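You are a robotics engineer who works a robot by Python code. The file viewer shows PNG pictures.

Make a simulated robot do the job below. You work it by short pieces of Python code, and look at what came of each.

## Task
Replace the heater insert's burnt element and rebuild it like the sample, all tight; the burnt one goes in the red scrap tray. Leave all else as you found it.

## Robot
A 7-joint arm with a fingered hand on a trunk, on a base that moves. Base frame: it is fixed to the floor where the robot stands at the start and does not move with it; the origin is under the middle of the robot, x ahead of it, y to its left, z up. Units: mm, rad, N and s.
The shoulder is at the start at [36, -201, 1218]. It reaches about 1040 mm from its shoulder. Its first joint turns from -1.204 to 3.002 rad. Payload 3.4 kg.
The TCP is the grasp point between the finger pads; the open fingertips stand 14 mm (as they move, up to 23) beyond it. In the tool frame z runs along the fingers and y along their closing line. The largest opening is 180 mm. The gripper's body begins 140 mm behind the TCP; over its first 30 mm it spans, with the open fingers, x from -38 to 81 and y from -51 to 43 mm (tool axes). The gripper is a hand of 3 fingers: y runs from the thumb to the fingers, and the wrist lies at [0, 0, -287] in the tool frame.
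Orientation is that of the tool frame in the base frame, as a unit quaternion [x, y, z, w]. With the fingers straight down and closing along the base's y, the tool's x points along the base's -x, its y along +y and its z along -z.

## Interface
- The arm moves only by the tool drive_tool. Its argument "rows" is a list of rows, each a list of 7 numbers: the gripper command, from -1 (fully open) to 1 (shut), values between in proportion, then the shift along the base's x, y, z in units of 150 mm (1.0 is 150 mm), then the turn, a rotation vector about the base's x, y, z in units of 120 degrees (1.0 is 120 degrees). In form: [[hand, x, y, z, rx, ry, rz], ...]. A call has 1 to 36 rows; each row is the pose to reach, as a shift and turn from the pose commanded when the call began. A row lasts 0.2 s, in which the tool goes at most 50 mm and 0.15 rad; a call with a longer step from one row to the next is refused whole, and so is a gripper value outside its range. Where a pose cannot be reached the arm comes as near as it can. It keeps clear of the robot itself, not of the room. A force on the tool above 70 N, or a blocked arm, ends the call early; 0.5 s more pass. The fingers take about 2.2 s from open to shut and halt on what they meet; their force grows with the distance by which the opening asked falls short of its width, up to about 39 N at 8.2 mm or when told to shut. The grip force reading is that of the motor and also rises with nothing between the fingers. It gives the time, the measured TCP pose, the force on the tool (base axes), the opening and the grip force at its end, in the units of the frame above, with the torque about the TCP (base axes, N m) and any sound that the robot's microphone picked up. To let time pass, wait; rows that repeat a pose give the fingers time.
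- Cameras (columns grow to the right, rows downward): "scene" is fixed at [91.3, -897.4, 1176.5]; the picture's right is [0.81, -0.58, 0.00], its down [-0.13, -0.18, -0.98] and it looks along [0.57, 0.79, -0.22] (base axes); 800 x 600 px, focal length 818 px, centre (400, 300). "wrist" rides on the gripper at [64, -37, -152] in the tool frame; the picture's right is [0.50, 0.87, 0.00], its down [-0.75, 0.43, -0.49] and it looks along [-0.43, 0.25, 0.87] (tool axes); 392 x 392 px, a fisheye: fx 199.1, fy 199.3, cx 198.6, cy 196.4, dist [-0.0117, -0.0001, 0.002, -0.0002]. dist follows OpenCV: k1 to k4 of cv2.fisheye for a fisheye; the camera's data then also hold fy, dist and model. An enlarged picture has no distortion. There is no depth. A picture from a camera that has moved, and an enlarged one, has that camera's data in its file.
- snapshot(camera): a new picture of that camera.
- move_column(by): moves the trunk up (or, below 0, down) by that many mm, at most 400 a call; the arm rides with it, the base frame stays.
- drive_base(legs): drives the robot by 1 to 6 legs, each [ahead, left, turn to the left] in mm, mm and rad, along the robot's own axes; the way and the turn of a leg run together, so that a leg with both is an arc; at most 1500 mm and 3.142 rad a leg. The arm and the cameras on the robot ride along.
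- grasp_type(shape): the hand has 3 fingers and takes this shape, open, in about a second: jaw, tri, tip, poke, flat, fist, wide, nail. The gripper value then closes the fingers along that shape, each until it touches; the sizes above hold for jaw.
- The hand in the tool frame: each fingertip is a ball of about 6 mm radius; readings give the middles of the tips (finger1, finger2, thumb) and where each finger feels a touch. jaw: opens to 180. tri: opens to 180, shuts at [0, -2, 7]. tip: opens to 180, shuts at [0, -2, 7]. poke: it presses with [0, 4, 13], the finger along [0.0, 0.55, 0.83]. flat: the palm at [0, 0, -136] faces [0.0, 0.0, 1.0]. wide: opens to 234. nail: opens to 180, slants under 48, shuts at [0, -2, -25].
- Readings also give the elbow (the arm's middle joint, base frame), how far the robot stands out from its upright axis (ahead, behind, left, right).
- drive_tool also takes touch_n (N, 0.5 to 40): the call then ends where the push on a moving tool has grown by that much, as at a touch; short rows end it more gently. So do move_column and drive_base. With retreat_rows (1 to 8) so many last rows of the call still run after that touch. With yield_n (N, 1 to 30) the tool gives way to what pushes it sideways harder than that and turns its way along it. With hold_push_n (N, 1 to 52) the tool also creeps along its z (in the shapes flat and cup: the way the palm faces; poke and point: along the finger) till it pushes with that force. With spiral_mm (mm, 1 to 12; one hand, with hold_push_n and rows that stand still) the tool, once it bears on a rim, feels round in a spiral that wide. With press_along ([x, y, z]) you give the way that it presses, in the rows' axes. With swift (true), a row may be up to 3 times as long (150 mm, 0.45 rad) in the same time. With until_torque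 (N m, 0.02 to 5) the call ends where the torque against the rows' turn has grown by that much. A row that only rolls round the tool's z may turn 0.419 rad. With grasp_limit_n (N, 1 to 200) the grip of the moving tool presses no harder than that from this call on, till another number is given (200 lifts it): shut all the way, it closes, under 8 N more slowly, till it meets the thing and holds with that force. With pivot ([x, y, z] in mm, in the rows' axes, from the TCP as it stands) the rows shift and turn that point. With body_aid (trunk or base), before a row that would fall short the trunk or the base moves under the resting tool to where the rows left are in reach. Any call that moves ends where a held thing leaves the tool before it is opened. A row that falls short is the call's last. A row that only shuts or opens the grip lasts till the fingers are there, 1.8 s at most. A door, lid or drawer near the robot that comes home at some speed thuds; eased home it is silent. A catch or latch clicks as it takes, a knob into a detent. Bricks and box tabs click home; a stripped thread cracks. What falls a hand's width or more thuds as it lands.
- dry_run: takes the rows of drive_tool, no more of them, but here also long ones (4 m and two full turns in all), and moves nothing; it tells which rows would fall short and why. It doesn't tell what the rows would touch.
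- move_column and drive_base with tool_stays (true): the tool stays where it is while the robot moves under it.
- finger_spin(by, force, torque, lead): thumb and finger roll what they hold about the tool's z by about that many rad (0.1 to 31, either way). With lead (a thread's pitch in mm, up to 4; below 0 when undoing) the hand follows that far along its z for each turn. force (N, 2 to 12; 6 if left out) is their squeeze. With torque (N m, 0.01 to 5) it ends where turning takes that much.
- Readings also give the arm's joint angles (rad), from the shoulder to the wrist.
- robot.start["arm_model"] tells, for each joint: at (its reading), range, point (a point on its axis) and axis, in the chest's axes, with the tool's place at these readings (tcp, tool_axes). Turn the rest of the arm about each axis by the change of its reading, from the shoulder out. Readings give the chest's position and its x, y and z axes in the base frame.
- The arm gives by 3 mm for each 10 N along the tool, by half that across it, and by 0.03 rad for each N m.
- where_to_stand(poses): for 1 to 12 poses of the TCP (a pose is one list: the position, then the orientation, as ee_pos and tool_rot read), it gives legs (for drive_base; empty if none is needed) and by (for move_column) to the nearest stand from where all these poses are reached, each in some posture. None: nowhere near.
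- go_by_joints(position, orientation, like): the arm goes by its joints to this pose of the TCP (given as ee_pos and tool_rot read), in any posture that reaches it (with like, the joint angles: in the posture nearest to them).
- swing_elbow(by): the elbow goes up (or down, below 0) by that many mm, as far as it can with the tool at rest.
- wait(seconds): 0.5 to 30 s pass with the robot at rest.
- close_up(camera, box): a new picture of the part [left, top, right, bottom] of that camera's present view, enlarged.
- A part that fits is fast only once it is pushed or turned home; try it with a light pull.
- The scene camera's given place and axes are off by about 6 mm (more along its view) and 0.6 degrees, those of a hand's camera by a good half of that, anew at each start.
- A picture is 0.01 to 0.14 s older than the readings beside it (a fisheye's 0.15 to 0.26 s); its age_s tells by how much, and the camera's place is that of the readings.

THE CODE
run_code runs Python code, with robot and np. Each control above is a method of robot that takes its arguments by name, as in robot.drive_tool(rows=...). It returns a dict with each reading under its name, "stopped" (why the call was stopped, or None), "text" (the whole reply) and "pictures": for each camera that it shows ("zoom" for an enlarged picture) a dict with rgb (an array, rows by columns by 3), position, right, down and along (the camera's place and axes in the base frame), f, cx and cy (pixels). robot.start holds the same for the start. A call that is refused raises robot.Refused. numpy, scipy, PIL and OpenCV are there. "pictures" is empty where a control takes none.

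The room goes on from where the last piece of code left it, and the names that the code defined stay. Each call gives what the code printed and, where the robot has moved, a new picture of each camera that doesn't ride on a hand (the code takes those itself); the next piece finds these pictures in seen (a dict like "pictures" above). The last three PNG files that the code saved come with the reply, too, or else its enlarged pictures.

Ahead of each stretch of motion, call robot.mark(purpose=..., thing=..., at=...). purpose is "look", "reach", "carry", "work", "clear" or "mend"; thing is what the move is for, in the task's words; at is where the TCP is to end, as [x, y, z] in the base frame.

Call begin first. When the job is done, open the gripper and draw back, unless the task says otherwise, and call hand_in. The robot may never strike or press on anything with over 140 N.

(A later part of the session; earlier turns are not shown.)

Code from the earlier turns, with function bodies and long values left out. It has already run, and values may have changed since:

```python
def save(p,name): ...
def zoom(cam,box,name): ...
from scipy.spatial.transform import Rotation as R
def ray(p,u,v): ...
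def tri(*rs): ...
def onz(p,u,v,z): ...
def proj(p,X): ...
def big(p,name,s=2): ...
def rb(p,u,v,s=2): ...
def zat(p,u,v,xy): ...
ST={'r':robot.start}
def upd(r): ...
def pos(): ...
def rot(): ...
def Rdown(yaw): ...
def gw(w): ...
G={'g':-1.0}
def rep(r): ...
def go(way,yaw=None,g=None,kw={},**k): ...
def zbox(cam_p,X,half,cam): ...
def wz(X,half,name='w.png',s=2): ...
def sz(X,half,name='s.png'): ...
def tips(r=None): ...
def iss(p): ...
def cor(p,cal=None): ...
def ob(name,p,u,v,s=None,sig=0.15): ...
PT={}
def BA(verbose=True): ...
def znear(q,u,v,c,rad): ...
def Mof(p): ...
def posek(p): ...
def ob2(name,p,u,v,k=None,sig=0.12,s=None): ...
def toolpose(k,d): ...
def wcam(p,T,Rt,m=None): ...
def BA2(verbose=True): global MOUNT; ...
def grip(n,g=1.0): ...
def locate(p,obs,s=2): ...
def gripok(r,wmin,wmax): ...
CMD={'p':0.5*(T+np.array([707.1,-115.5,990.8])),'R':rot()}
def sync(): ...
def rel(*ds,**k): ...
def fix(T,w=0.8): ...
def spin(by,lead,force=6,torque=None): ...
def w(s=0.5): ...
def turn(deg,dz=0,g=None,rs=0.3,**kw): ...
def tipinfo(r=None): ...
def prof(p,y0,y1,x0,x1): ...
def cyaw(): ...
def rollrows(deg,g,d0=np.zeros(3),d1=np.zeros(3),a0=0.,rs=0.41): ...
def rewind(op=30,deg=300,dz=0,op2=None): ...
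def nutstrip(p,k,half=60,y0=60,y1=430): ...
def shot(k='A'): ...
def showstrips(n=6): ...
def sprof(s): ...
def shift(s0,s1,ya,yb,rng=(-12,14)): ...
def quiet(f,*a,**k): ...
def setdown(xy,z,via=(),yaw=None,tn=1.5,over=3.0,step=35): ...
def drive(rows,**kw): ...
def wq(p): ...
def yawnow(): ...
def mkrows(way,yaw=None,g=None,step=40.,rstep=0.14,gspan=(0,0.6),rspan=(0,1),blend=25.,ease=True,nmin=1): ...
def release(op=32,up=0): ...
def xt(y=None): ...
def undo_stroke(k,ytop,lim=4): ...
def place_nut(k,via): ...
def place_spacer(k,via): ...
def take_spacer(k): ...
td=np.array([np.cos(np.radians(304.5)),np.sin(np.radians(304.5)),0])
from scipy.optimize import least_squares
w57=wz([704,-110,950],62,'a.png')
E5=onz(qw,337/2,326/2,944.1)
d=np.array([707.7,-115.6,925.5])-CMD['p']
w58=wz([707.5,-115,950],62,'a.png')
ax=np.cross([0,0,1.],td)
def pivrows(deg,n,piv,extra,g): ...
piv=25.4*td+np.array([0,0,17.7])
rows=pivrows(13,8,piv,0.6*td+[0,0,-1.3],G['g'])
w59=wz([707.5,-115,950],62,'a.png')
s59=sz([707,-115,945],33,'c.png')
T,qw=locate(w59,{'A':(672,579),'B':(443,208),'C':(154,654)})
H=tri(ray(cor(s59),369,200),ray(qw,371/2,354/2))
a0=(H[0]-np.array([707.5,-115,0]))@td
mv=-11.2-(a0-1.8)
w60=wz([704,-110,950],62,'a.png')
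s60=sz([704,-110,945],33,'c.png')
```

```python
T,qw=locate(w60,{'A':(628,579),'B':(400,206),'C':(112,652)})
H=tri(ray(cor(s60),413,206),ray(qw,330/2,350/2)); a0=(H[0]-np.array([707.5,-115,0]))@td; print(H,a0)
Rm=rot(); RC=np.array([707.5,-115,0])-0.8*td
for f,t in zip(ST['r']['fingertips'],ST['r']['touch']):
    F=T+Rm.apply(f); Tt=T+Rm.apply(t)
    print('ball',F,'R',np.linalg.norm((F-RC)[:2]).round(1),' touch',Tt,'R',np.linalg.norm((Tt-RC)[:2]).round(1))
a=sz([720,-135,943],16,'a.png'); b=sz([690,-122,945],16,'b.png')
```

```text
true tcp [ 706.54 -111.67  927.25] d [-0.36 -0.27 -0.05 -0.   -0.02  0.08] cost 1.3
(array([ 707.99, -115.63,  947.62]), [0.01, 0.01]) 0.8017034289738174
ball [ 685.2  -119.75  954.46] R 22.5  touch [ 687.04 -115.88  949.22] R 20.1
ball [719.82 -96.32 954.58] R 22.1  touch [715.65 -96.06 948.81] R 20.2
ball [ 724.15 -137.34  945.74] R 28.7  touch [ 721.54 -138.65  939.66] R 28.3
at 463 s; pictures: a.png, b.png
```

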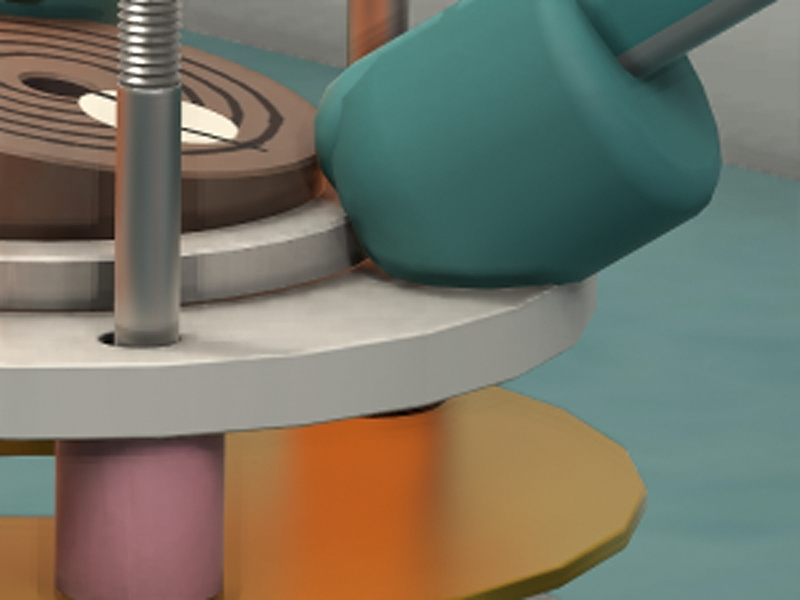

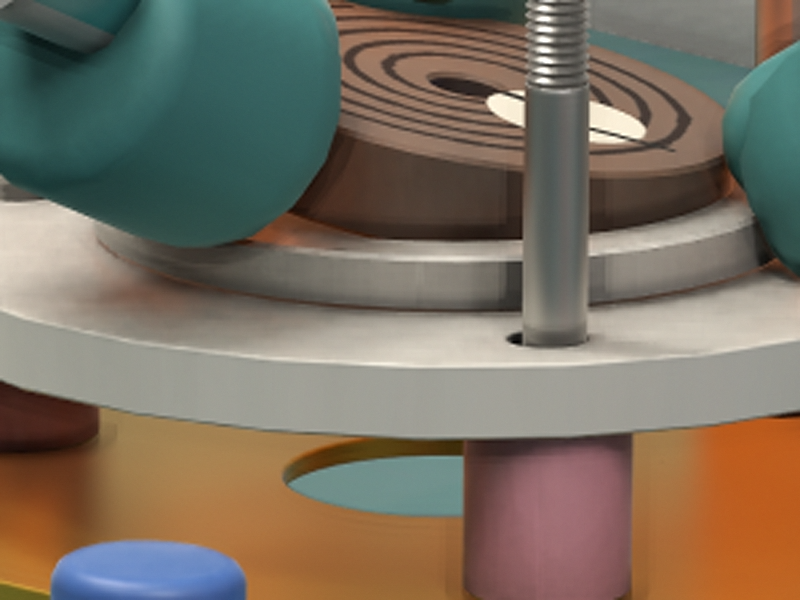

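```python
pivF=rot().apply([0,12.4,-19.5])
rows=pivrows(-2.2,2,pivF,[0,0,0],G['g'])
last=np.array(rows[-1])
for a in (1.5,3.5,5.5,7):
    q=last.copy(); q[1:4]+=(-a*td+np.array([0,0,-0.1*a]))/150; rows.append(list(q))
r=drive(rows,touch_n=6,grasp_limit_n=3.5); tipinfo()
w61=wz([704,-110,950],62,'a.png'); s61=sz([704,-110,945],33,'c.png')
print([np.round(proj(wq(w61),PT[k])*2,1) for k in 'ABC'])
```

```text
t 464.8 stop stopped in row 6: the force on the tool changed by as much as was asked; the commanded pose now lies on the row's line, as far along as the tool got pos [704.8, -111.7, 927.3] ypr [34.83 -0.05 11.29] F [5.4, -2.9, 0.6] T [0.01, 0.03, 0.1] w 38.3 gf 4.1
   cmd [ 705.02 -111.7   925.35] meas-cmd [-0.22 -0.    1.95] tips [[20.4, 10.2, -26.2], [-19.9, 10.9, -26.2], [-0.2, -26.6, -25.5]] [None, None, [2.3, -28.1, -18.2]]
   r [22.81 22.69 26.6 ] ang [-3.43  1.29 -0.43] z [-26.2 -26.2 -25.5]
[array([608. , 580.6]), array([366.6, 197.1]), array([ 85.1, 642.7])]
at 465 s; pictures: scene, a.png, c.png
```

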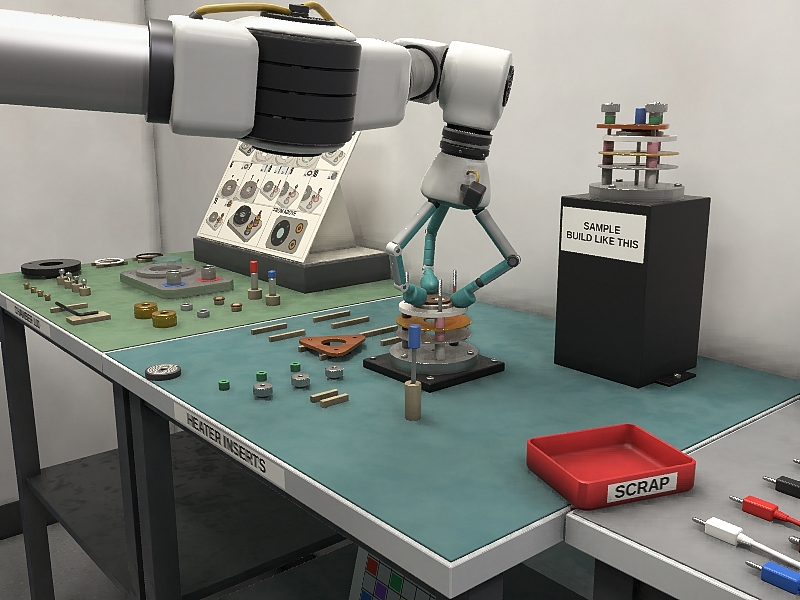

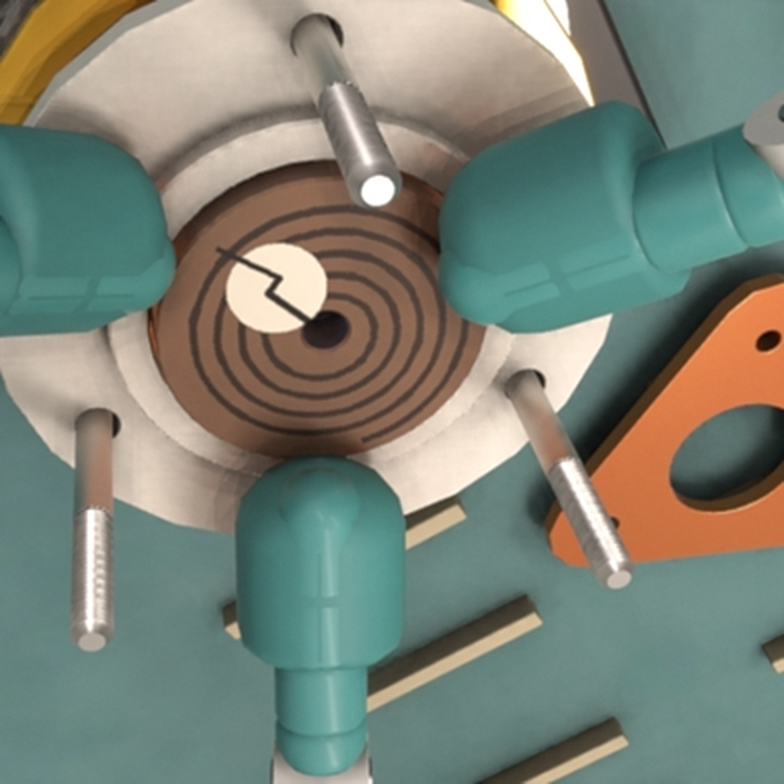

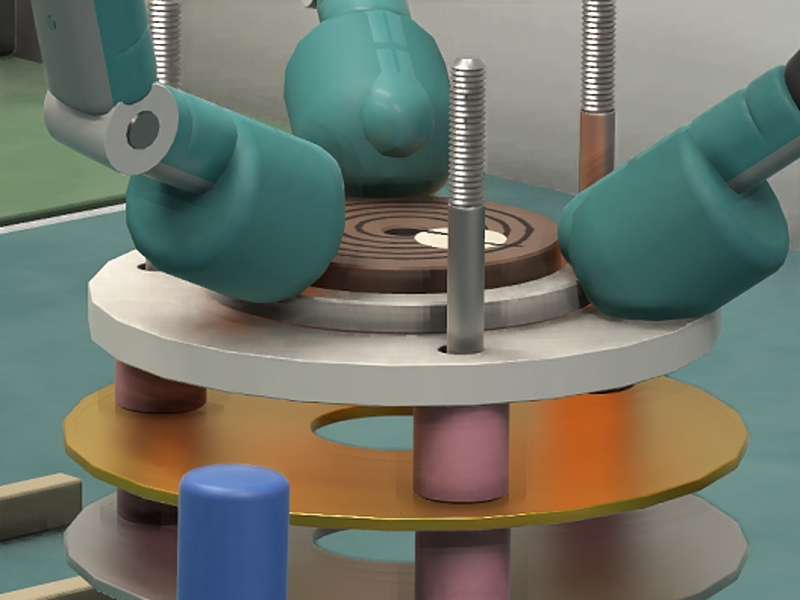

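```python
robot.mark(purpose='mend',thing='burnt element, set the thumb on the ring top and tip it up again',at=[706.1,-113,921])
RL=R.from_euler('z',34.5,degrees=True)*R.from_quat([0,1,0,0])
print(RL.as_quat(), rot().as_quat(), CMD['R'].as_quat())
rv=(RL*CMD['R'].inv()).as_rotvec(); print(np.degrees(rv))
tgt=np.array([707.5,-115,0])-2.5*td; tgt[2]=929
D=tgt-CMD['p']
d1=2.0*td+[0,0,2.5]; d2=2.0*td+[0,0,6]
rows=[[G['g'],*(d1/150),0,0,0],[gw(42),*(d2/150),*(np.degrees(rv)*0.15/120)]]
for s in (0.45,0.8,1):
    rows.append([gw(42),*((d2+(D-d2)*s)/150),*(np.degrees(rv)*s/120)])
r=drive(rows,grasp_limit_n=7); tipinfo()
w62=wz([707.5,-115,950],62,'a.png'); s62=sz([707,-115,945],33,'c.png')
print([np.round(proj(wq(w62),PT[k])*2,1) for k in 'ABC'])
```

```text
[-0.3   0.96  0.    0.  ] [-0.3   0.95  0.09 -0.03] [-0.29  0.95  0.11 -0.03]
[-10.71  -7.36   0.  ]
t 466.3 stop None pos [705.4, -113.6, 930.8] ypr [34.56 -0.26 -2.24] F [-0.3, 0.2, 0.2] T [0.01, 0.0, 0.0] w 42.2 gf 0.0
   cmd [ 706.08 -112.94  929.  ] meas-cmd [-0.68 -0.66  1.8 ] tips [[23.7, 13.2, -24.8], [-24.4, 14.4, -25.0], [-0.2, -26.6, -25.5]] None
   r [27.13 28.33 26.6 ] ang [-0.88 -0.55 -0.43] z [-24.8 -25.  -25.5]
[array([634.1, 624. ]), array([351. , 164.7]), array([ 99.3, 610.9])]
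at 466 s; pictures: scene, a.png, c.png
```

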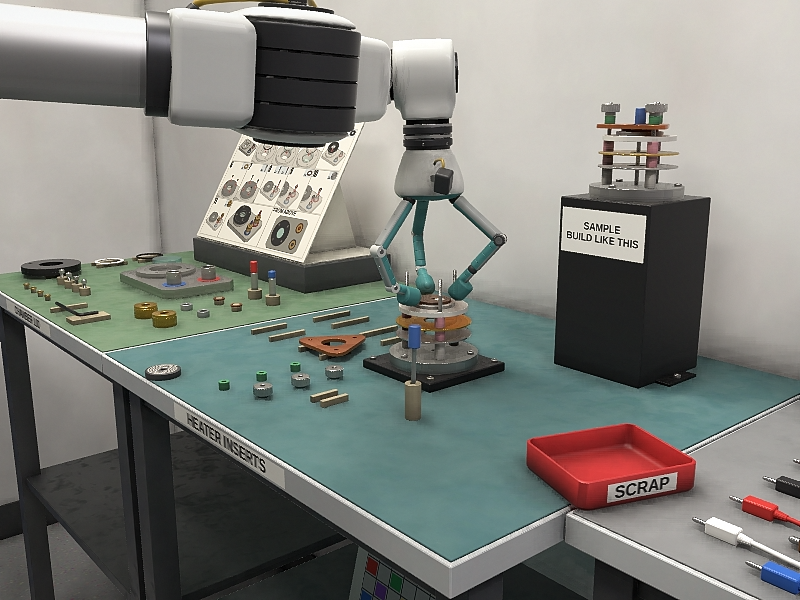

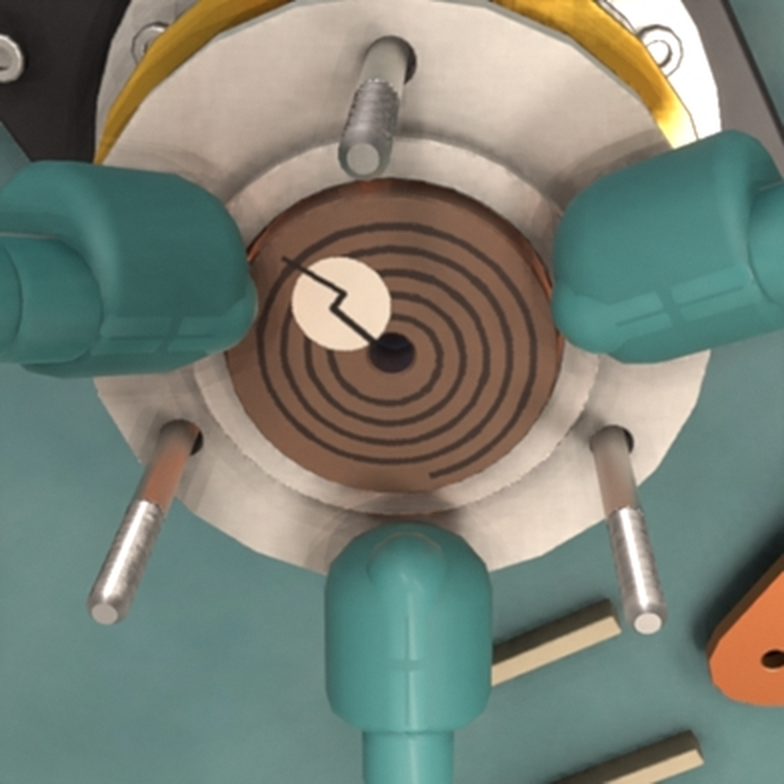

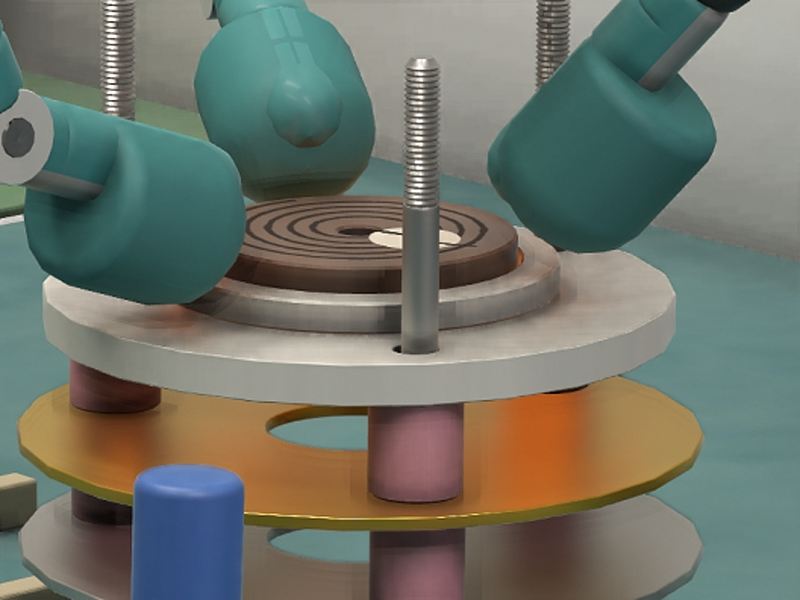

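```python
T,qw=locate(w62,{'A':(648,622),'B':(363,158),'C':(105,613)})
O3=np.array([707.5,-115,0]); xd=np.cross([0,0,1.],td)
H=tri(ray(cor(s62),357,232),ray(qw,392/2,353/2)); print(H,(H[0]-O3)@td,(H[0]-O3)@xd)
pts=np.array([onz(qw,u/2,v/2,940.2) for u,v in [(300,487),(400,514),(500,484),(575,410),(400,139),(300,160),(500,165),(215,420)]])
o=least_squares(lambda c:np.hypot(pts[:,0]-c[0],pts[:,1]-c[1])-c[2],[707,-115,27.5]); print('ring',o.x,o.fun.round(1), (np.r_[o.x[:2],0]-O3)@td,(np.r_[o.x[:2],0]-O3)@xd)
for f in ST['r']['fingertips']:
    F=T+rot().apply(f); print(F,(F-O3)@td,(F-O3)@xd)
print((T-O3)@td,(T-O3)@xd)
```

```text
true tcp [ 706.89 -113.2   929.59] d [ 1.49  0.4  -1.21  0.02  0.08 -0.06] cost 5.1
(array([ 707.08, -114.76,  943.88]), [0.16, 0.16]) -0.4363277344296857 -0.21318346810691524
ring [ 707.59 -115.1    27.48] [-0.4  0.5 -0.3 -0.2  0.  -0.5  0.5  0.4] 0.13049610487946442 0.020844965008170204
[ 679.25 -115.05  953.75] -15.962072778100852 -23.30602593870265
[718.18 -86.77 954.12] -17.215969662140203 24.791565157487568
[ 721.47 -134.23  956.11] 23.75674442953822 0.6221966990529929
-1.8255612010047868 0.5188057714541904
at 466 s; pictures: none, as the robot has not moved
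```

```python
sync(); CMD['p']=0.5*(T+np.array([706.08,-112.94,929.]))
rv=(R.from_rotvec(np.radians(0.5)*ax)*RL*CMD['R'].inv()).as_rotvec(); print(np.degrees(rv))
tgt=O3-1.9*td; tgt[2]=926.5; D=tgt-CMD['p']; print(D)
r=drive([[G['g'],*(D/2/150),*(np.degrees(rv)/2/120)],[G['g'],*(D/150),*(np.degrees(rv)/120)]])
r=drive([[G['g'],0,0,-z/150,0,0,0] for z in np.arange(1.5,11,1.5)],touch_n=5); tipinfo()
w63=wz([707.5,-115,950],62,'a.png'); s63=sz([707,-115,945],33,'c.png')
print([np.round(proj(wq(w63),PT[k])*2,1) for k in 'ABC'])
```

```text
[ 2.11  1.77 -0.05]
[-0.06 -0.36 -2.79]
t 467.1 stop None pos [706.1, -114.4, 927.3] ypr [34.55  0.12  0.4 ] F [0.6, 0.5, 0.3] T [-0.02, 0.0, 0.02] w 42.2 gf 0.0
   cmd [ 706.42 -113.43  926.5 ] meas-cmd [-0.32 -0.97  0.8 ] tips [[23.7, 13.2, -24.8], [-24.4, 14.4, -25.0], [-0.2, -26.6, -25.5]] None
t 469.1 stop stopped in row 7: the force on the tool changed by as much as was asked; the commanded pose now lies on the row's line, as far along as the tool got pos [706.1, -114.3, 922.6] ypr [34.55  0.12  0.4 ] F [0.8, 0.4, 3.3] T [-0.04, -0.05, -0.03] w 42.5 gf 0.0
   cmd [ 706.42 -113.43  922.6 ] meas-cmd [-0.32 -0.87  0.  ] tips [[23.7, 13.2, -24.8], [-24.4, 14.4, -25.0], [-0.2, -26.6, -25.5]] [None, None, [-0.1, -26.8, -18.1]]
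   r [27.13 28.33 26.6 ] ang [-0.88 -0.55 -0.43] z [-24.8 -25.  -25.5]
[array([656.2, 638. ]), array([365.9, 175.5]), array([ 93.3, 640.2])]
at 469 s; pictures: scene, a.png, c.png
```

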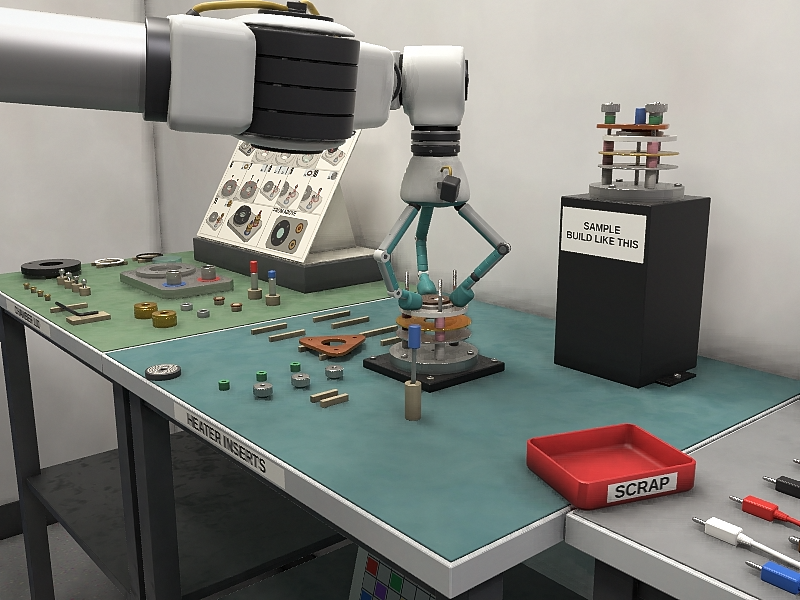

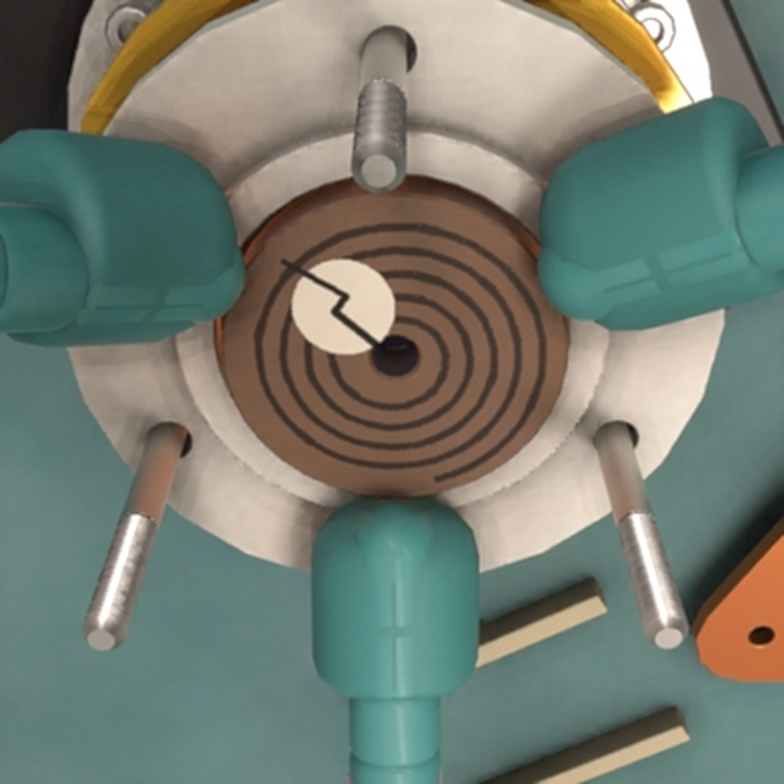

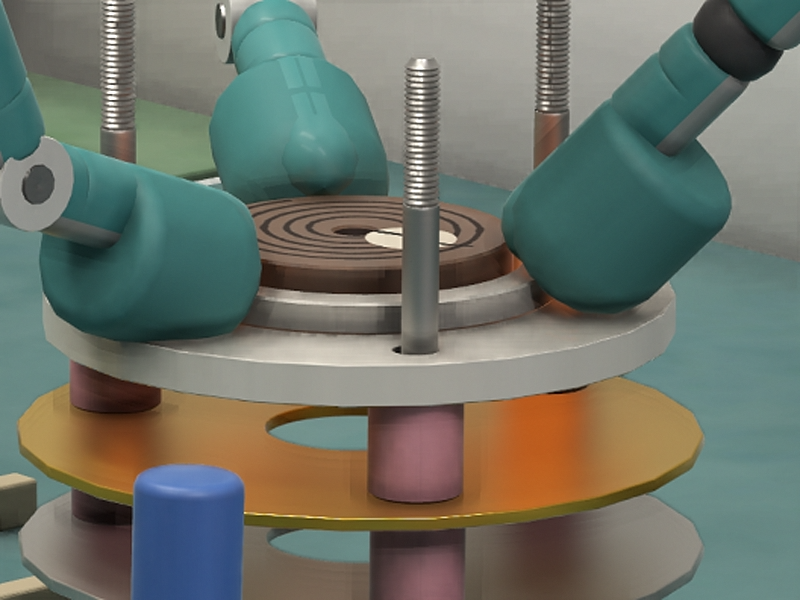

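```python
piv=rot().apply([0,-26.7,-18.3])
rows=pivrows(-2.4,2,piv,[0,0,0],G['g']); q=list(rows[-1]); q[0]=gw(35); rows.append(q)
r=drive(rows,grasp_limit_n=3.5); tipinfo()
w64=wz([707.5,-115,950],62,'a.png'); s64=sz([707,-115,945],33,'c.png')
print([np.round(proj(wq(w64),PT[k])*2,1) for k in 'ABC'])
```

```text
t 470.6 stop None pos [706.4, -114.1, 922.2] ypr [34.55  0.11 -1.52] F [1.0, 0.7, 2.8] T [0.0, 0.01, -0.01] w 38.9 gf 3.0
   cmd [ 706.87 -114.08  921.49] meas-cmd [-0.47 -0.02  0.71] tips [[21.6, 12.0, -25.9], [-21.7, 11.7, -26.0], [0.0, -24.1, -26.6]] [[18.2, 10.4, -22.2], [-18.0, 10.5, -23.1], [0.0, -21.7, -22.0]]
   r [24.71 24.65 24.1 ] ang [-0.95  1.67  0.  ] z [-25.9 -26.  -26.6]
[array([653.1, 625.2]), array([356.9, 148.6]), array([ 87.5, 616.1])]
at 471 s; pictures: scene, a.png, c.png
```

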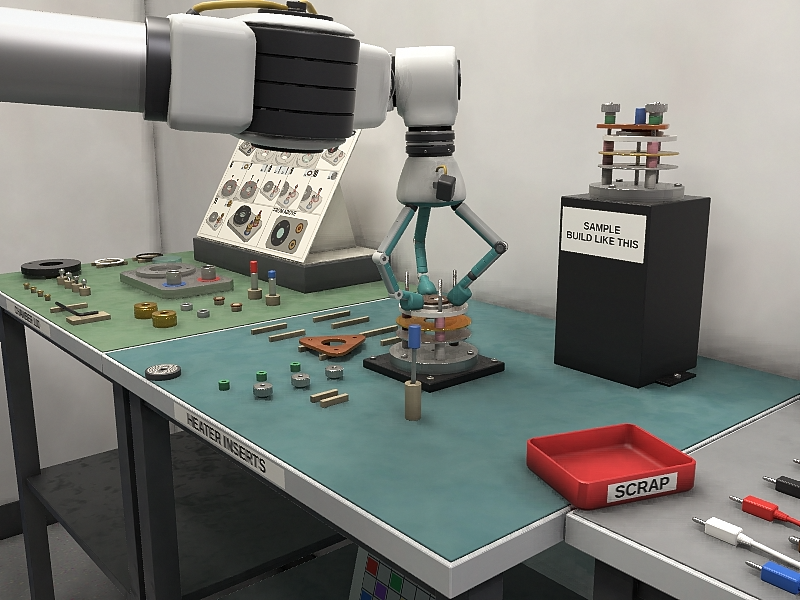

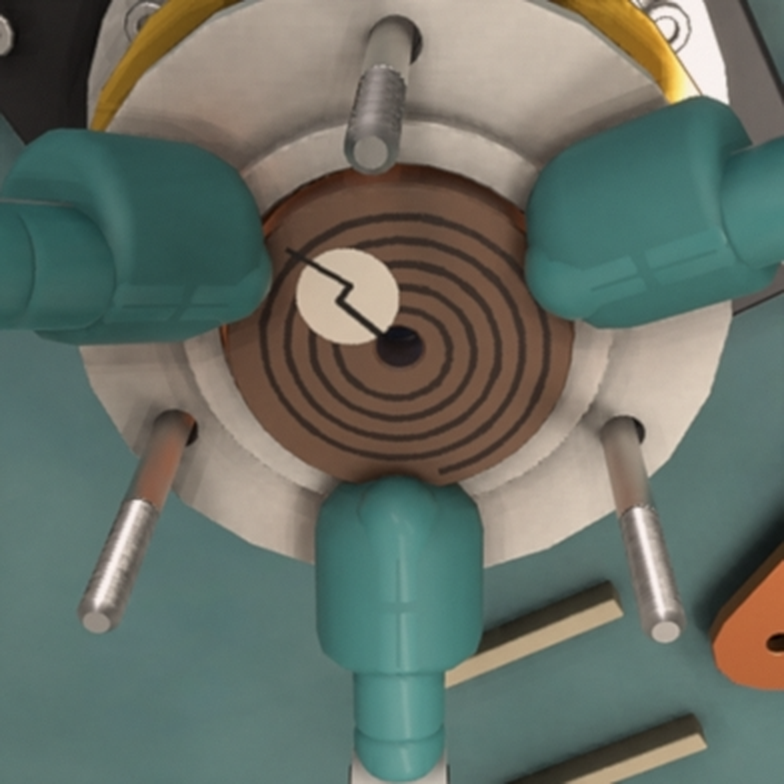

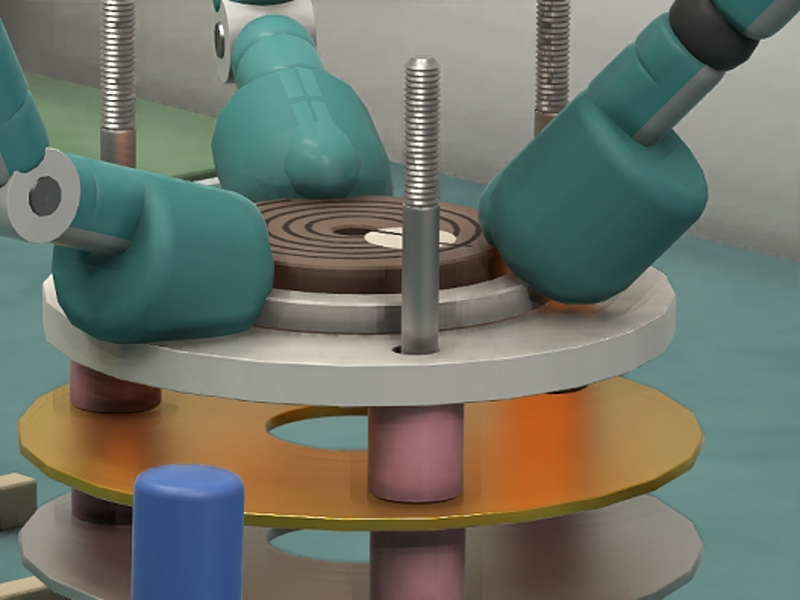

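```python
piv=rot().apply([0,-21.7,-14.0])
rows=[]
for deg,tr in [(2.5,0),(6,0),(9.5,0.8),(12.5,3),(14,6),(14.5,8.5),(14.5,10.2)]:
    rv=np.radians(deg)*ax; D=piv-R.from_rotvec(rv).apply(piv)-tr*td
    rows.append([G['g'],*(D/150),*(np.degrees(rv)/120)])
r=drive(rows,grasp_limit_n=4.2); tipinfo()
w65=wz([704,-110,950],62,'a.png'); s65=sz([704,-110,945],33,'c.png')
print([np.round(proj(wq(w65),PT[k])*2,1) for k in 'ABC'])
```

```text
t 472.2 stop None pos [701.2, -106.7, 927.1] ypr [34.46  0.34 12.49] F [1.4, -3.6, 4.9] T [-0.02, -0.04, -0.01] w 38.0 gf 4.4
   cmd [ 699.41 -103.23  927.29] meas-cmd [ 1.79 -3.47 -0.19] tips [[21.3, 11.2, -25.0], [-20.8, 11.5, -26.4], [-1.0, -22.8, -27.8]] [[16.9, 12.7, -20.4], [-15.9, 12.7, -19.8], [0.2, -23.0, -21.6]]
   r [24.07 23.77 22.82] ang [-2.26  1.06 -2.51] z [-25.  -26.4 -27.8]
[array([625.7, 580.4]), array([365. , 188.9]), array([ 89.4, 654.5])]
at 472 s; pictures: scene, a.png, c.png
```

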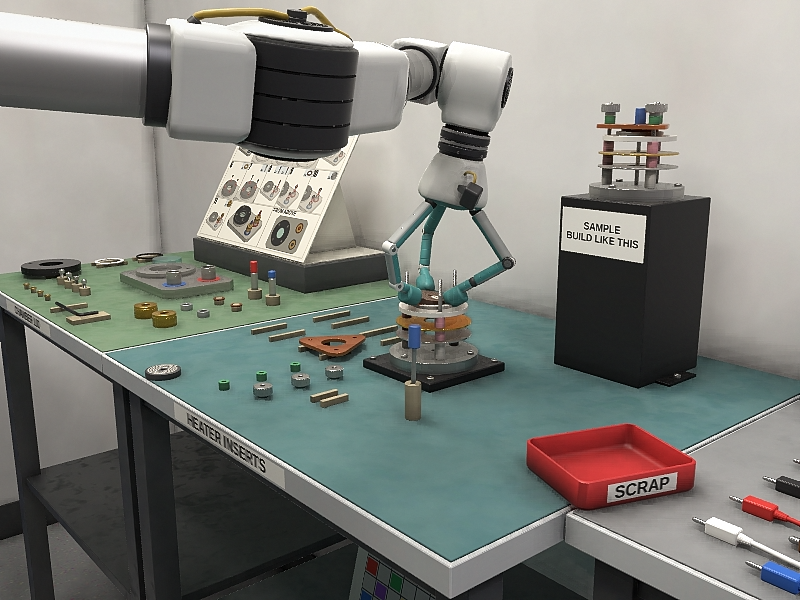

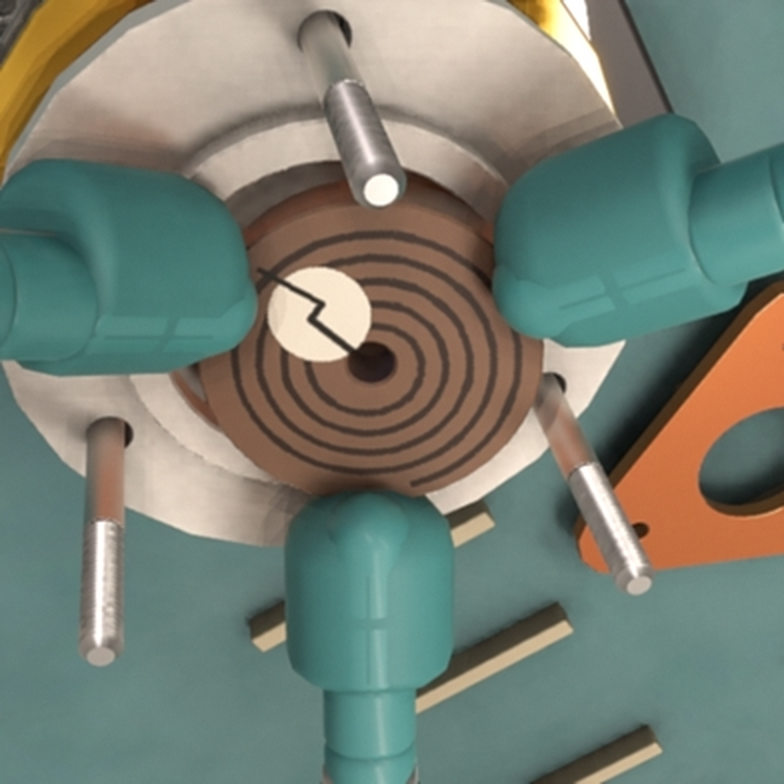

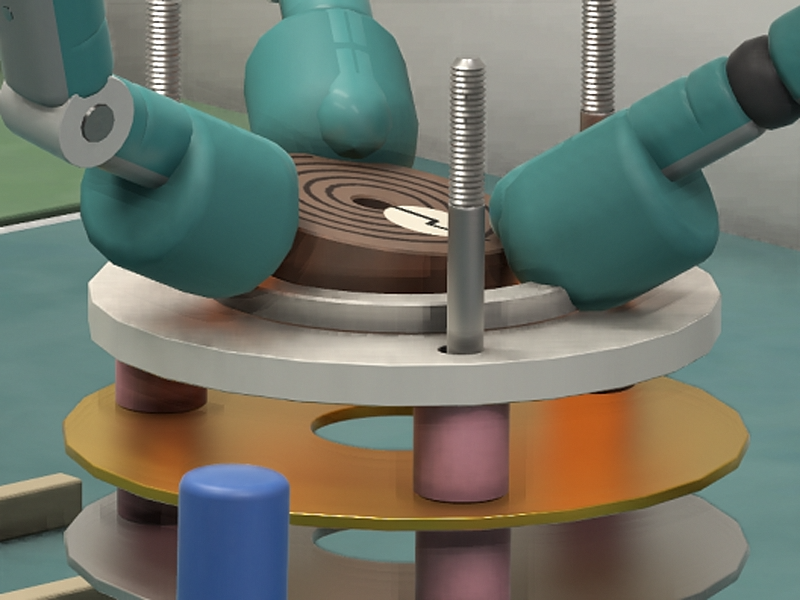

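```python
T,qw=locate(w65,{'A':(636,582),'B':(380,189),'C':(100,655)})
H=tri(ray(cor(s65),371,203),ray(qw,372/2,362/2)); print(H,(H[0]-O3)@td,(H[0]-O3)@xd)
for f,t in zip(ST['r']['fingertips'],ST['r']['touch']):
    F=T+rot().apply(f); Tt=T+rot().apply(t); print(F,((F-O3)@td).round(1),((F-O3)@xd).round(1),Tt,((Tt-O3)@td).round(1))
print((T-O3)@td,(T-O3)@xd,(CMD['p']-O3)@td)
```

```text
true tcp [ 702.28 -107.17  926.7 ] d [ 1.08 -0.47 -0.4  -0.   -0.    0.04] cost 1.3
(array([ 704.52, -110.76,  947.55]), [0.1, 0.1]) -5.180959839820728 -0.05469546280498445
[ 681.72 -114.58  953.66] -15.0 -21.0 [ 683.93 -110.08  949.47] -17.4
[716.44 -90.76 954.84] -14.9 21.1 [710.9  -91.41 948.69] -17.5
[ 719.21 -129.84  948.91] 18.9 1.2 [ 717.54 -129.6   942.82] 17.7
-9.410512882028023 0.12809590486703346 -14.287411983205017
at 472 s; pictures: none, as the robot has not moved
```

```python
r=drive([[G['g'],*((-a*td+[0,0,z])/150),0,0,0] for a,z in [(0.3,1.0),(1.0,1.8),(2.0,2.0)]]); tipinfo()
w66=wz([702,-107,950],62,'a.png'); s66=sz([704,-110,945],33,'c.png')
print([np.round(proj(wq(w66),PT[k])*2,1) for k in 'ABC'])
```

```text
t 473.0 stop None pos [700.6, -105.4, 928.1] ypr [34.45  0.19 12.57] F [3.9, -5.5, 3.2] T [-0.02, 0.02, 0.04] w 38.7 gf 4.0
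   cmd [ 698.27 -101.58  929.29] meas-cmd [ 2.33 -3.82 -1.19] tips [[21.8, 11.5, -25.9], [-20.8, 11.5, -26.4], [-0.9, -25.2, -26.1]] [[15.5, 12.6, -20.2], [-15.9, 11.9, -20.1], [-0.2, -25.2, -21.3]]
   r [24.65 23.77 25.22] ang [-2.19  1.06 -2.05] z [-25.9 -26.4 -26.1]
[array([608. , 577.5]), array([343.9, 183.8]), array([ 71.3, 650.9])]
at 473 s; pictures: scene, a.png, c.png
```

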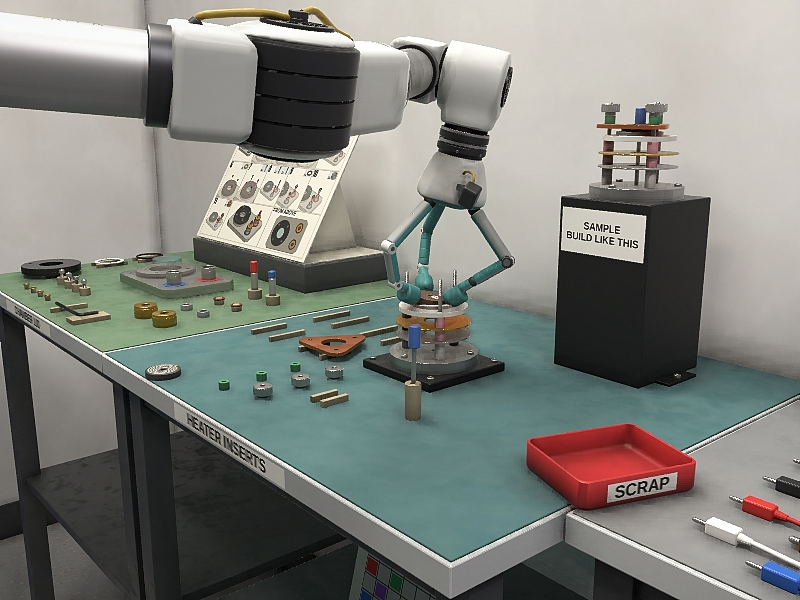

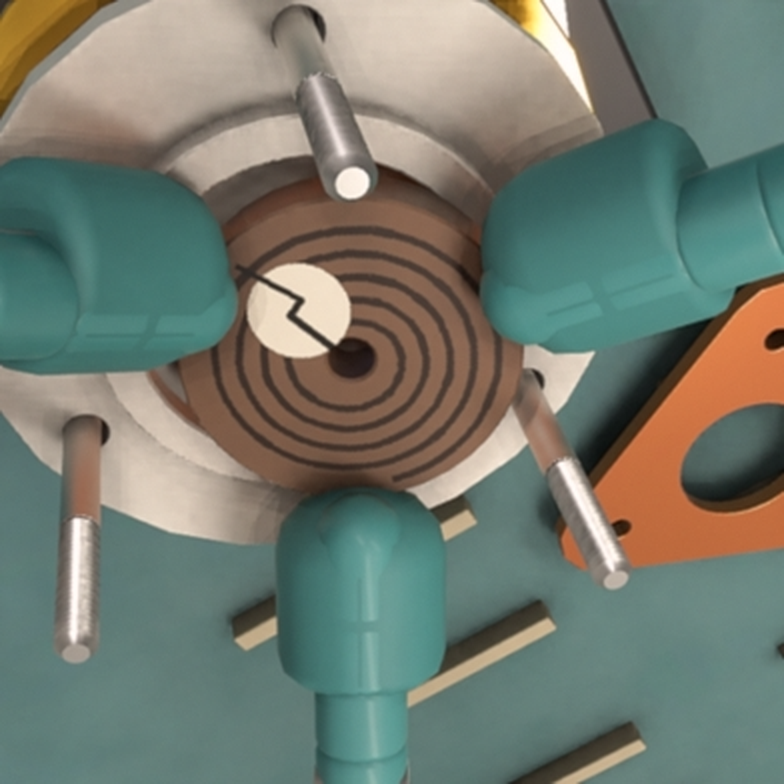

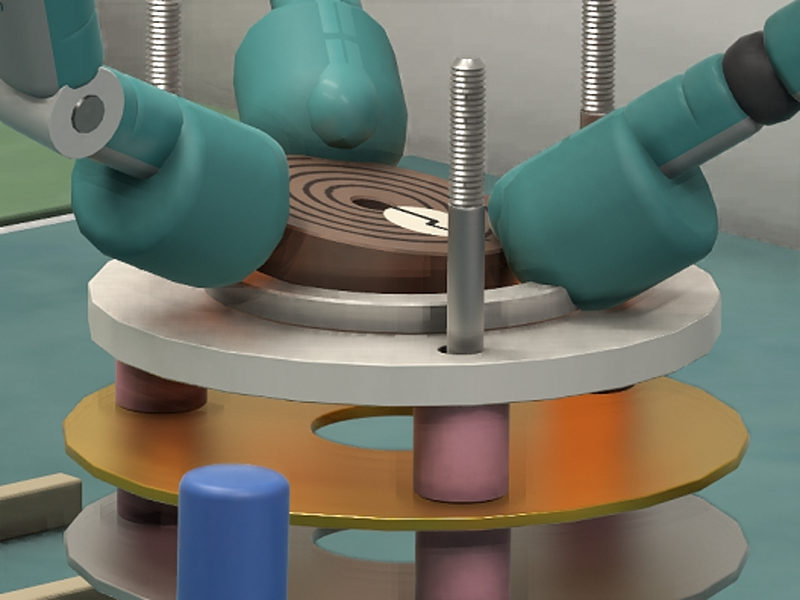

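```python
tgt=O3-6.2*td; tgt[2]=925.5
D=tgt-CMD['p']; print(D)
rows=[]
for s,sl in [(0.12,0.25),(0.32,0.42),(0.56,0.62),(0.8,0.83),(1,1)]:
    rv=np.radians(-16.6)*s*ax
    Dh=D*[1,1,0]*sl+D*[0,0,1]*s
    rows.append([G['g'],*(Dh/150),*(np.degrees(rv)/120)])
r=drive(rows); tipinfo()
w67=wz([704,-110,950],62,'a.png'); s67=sz([704,-110,945],33,'c.png')
print([np.round(proj(wq(w67),PT[k])*2,1) for k in 'ABC'])
```

```text
[ 5.71 -8.31 -3.79]
t 474.5 stop None pos [703.5, -110.5, 926.6] ypr [34.44 -0.   -3.48] F [-0.2, -0.3, 5.8] T [0.12, 0.04, 0.0] w 36.0 gf 4.0
   cmd [ 703.99 -109.89  925.5 ] meas-cmd [-0.49 -0.61  1.1 ] tips [[21.8, 11.5, -25.9], [-17.4, 10.1, -28.5], [-0.3, -23.1, -26.4]] [[15.9, 11.9, -21.3], [-15.6, 11.7, -22.2], [-1.3, -21.7, -19.0]]
   r [24.65 20.12 23.1 ] ang [-2.19 -0.13 -0.74] z [-25.9 -28.5 -26.4]
[array([600.2, 618.3]), array([296.4, 133. ]), array([ 46.2, 599.8])]
at 475 s; pictures: scene, a.png, c.png
```

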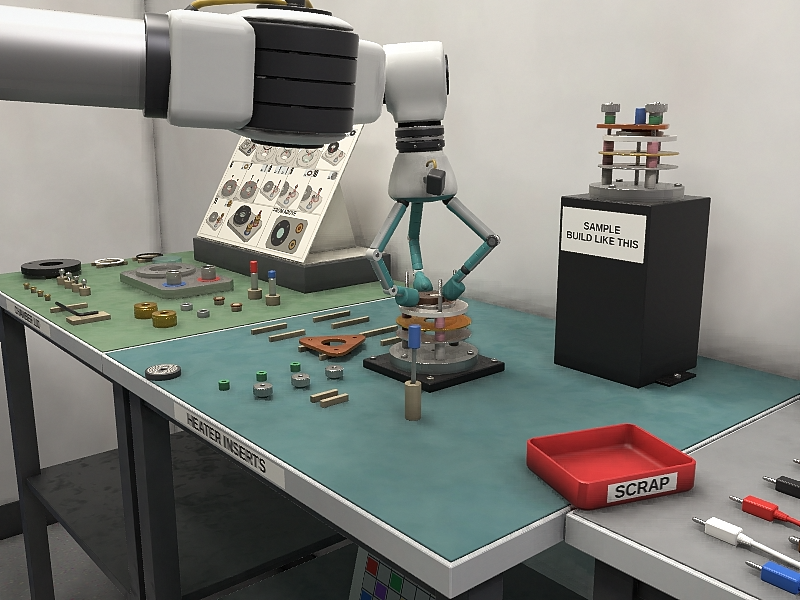

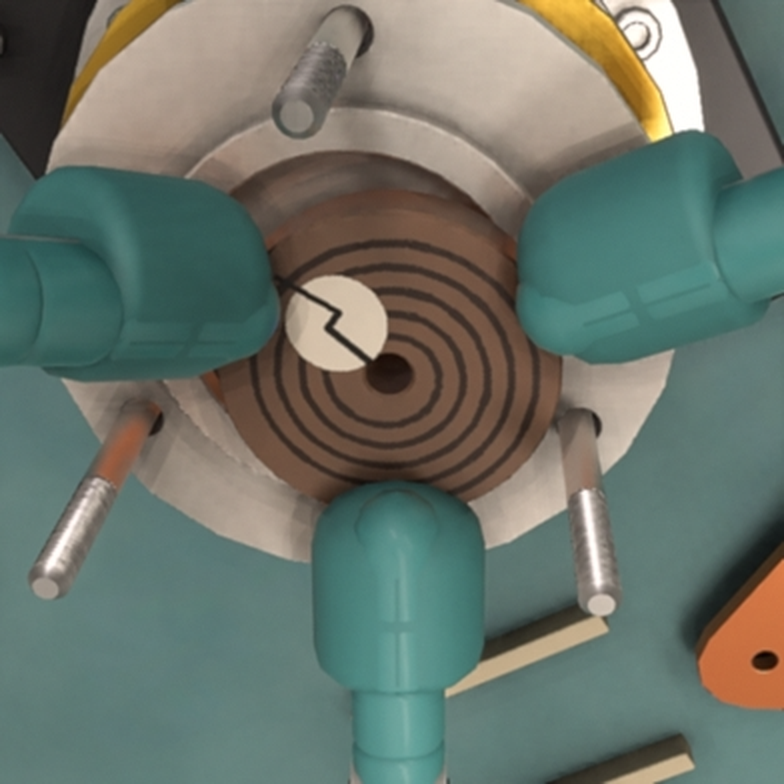

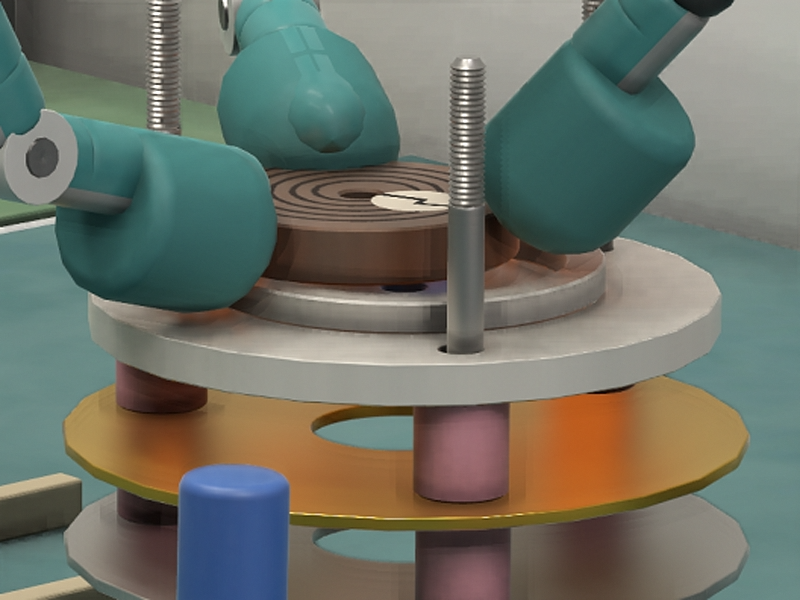

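```python
T,qw=locate(w67,{'A':(601,605),'B':(295,114),'C':(46,588)})
H=tri(ray(cor(s67),359,195),ray(qw,390/2,374/2)); a0=(H[0]-O3)@td; print(H,a0,(H[0]-O3)@xd)
mv=-10.8-a0; print(mv)
mv=mv-1.5   # wind-up
r=drive([[G['g'],*((mv*s*td+[0,0,z])/150),0,0,0] for s,z in [(0.2,0.6),(0.55,1.0),(0.85,1.0),(1,1.0)]]); tipinfo()
w68=wz([702,-107,950],62,'a.png'); s68=sz([704,-110,945],33,'c.png')
print([np.round(proj(wq(w68),PT[k])*2,1) for k in 'ABC'])
```

```text
true tcp [ 704.15 -109.12  926.92] d [ 0.65  1.38  0.32 -0.02  0.02 -0.05] cost 2.4
(array([ 703.9 , -108.72,  948.43]), [0.02, 0.02]) -7.220484197021769 0.5903844921511028
-3.579515802978232
t 475.9 stop None pos [702.7, -105.3, 927.0] ypr [34.33  0.17 -3.67] F [1.3, -1.4, 5.8] T [0.09, 0.0, -0.02] w 34.0 gf 1.1
   cmd [ 701.11 -105.7   926.5 ] meas-cmd [1.59 0.4  0.5 ] tips [[20.3, 12.0, -24.9], [-18.1, 8.5, -28.2], [-0.3, -22.4, -25.6]] [[15.6, 8.8, -22.1], [-15.7, 12.6, -22.0], [-1.5, -20.6, -18.9]]
   r [23.58 20.   22.4 ] ang [ 0.59  4.84 -0.77] z [-24.9 -28.2 -25.6]
[array([568.8, 582.5]), array([253.4,  80.5]), array([  8., 565.])]
at 476 s; pictures: scene, a.png, c.png
```

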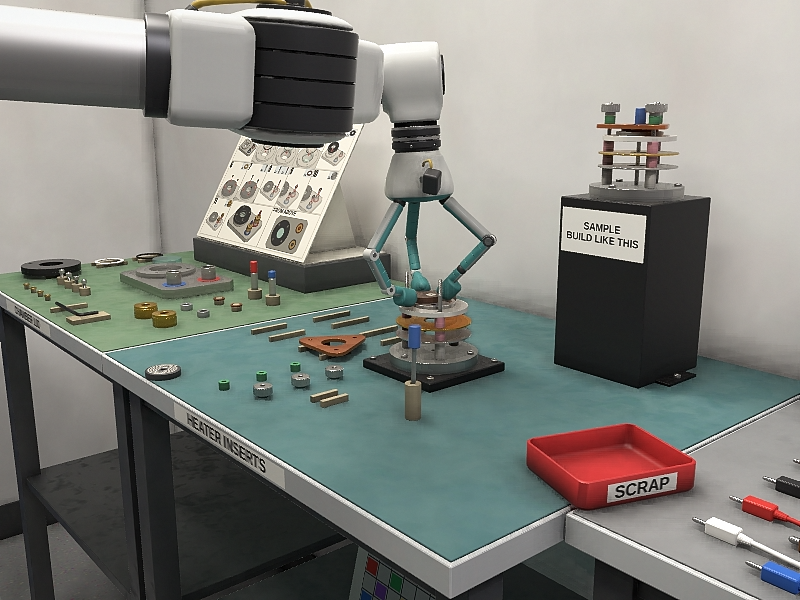

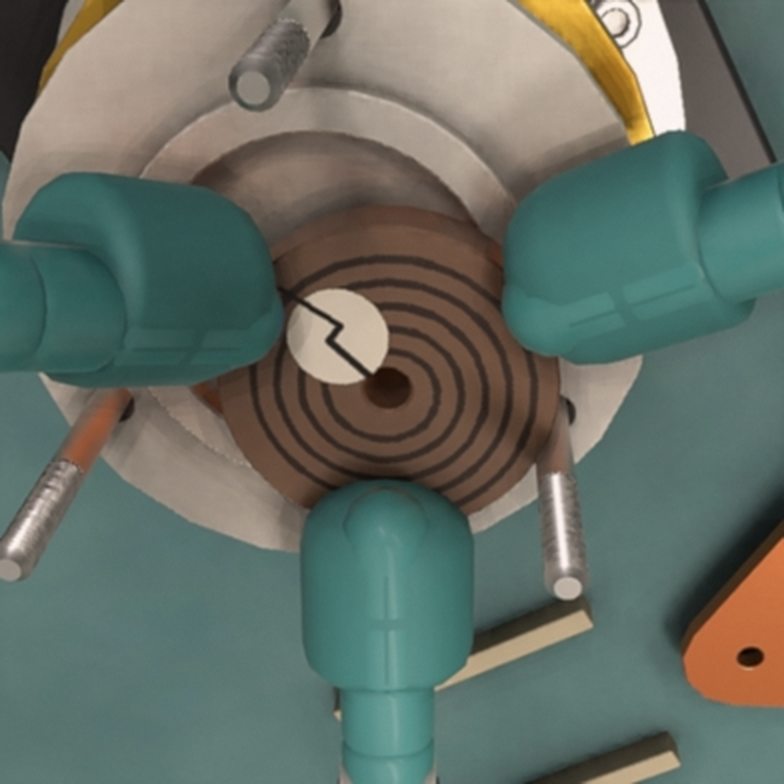

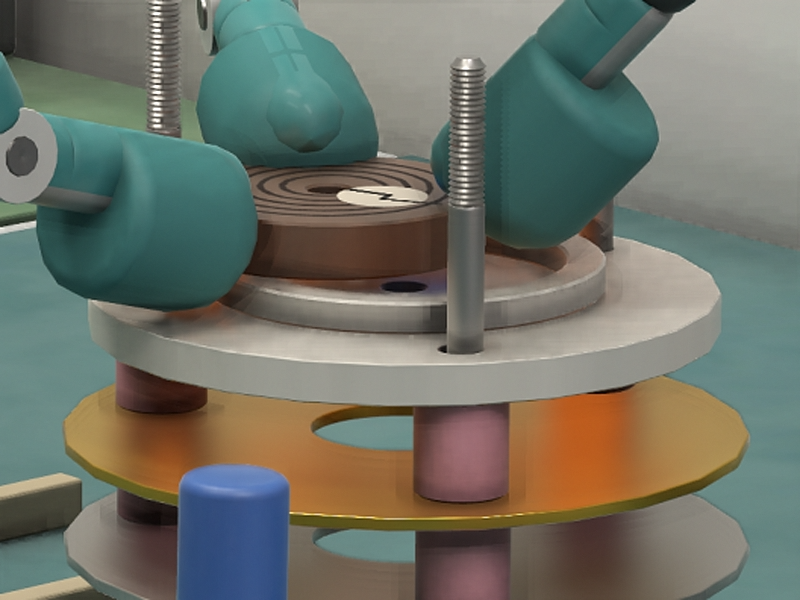

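```python
rv=(RL*CMD['R'].inv()).as_rotvec(); print(np.degrees(rv))
D=O3-12.0*td+0.5*xd; D[2]=931; D=D-CMD['p']; print(D)
r=drive([[G['g'],*((1.0*td+[0,0,3.5])/150),*(np.degrees(rv)*0.4/120)],[gw(47),*(D/150),*(np.degrees(rv)/120)]]); tipinfo()
w69=wz([702,-107,950],64,'a.png'); s69=sz([704,-110,945],33,'c.png')
print([np.round(proj(wq(w69),PT[k])*2,1) for k in 'ABC'])
```

```text
[3.3  2.27 0.  ]
[0.   0.88 4.5 ]
t 477.0 stop None pos [701.8, -104.4, 930.1] ypr [34.33  0.4  -0.12] F [0.4, 0.2, 0.2] T [0.01, 0.0, -0.01] w 44.7 gf 0.1
   cmd [ 701.12 -104.83  931.  ] meas-cmd [ 0.68  0.43 -0.9 ] tips [[24.7, 13.8, -25.1], [-22.5, 12.9, -26.4], [0.2, -28.3, -25.6]] None
   r [28.29 25.94 28.3 ] ang [-0.81  0.17  0.4 ] z [-25.1 -26.4 -25.6]
[array([551. , 570.6]), array([256.5, 110.5]), array([ 18.6, 572.3])]
at 477 s; pictures: scene, a.png, c.png
```

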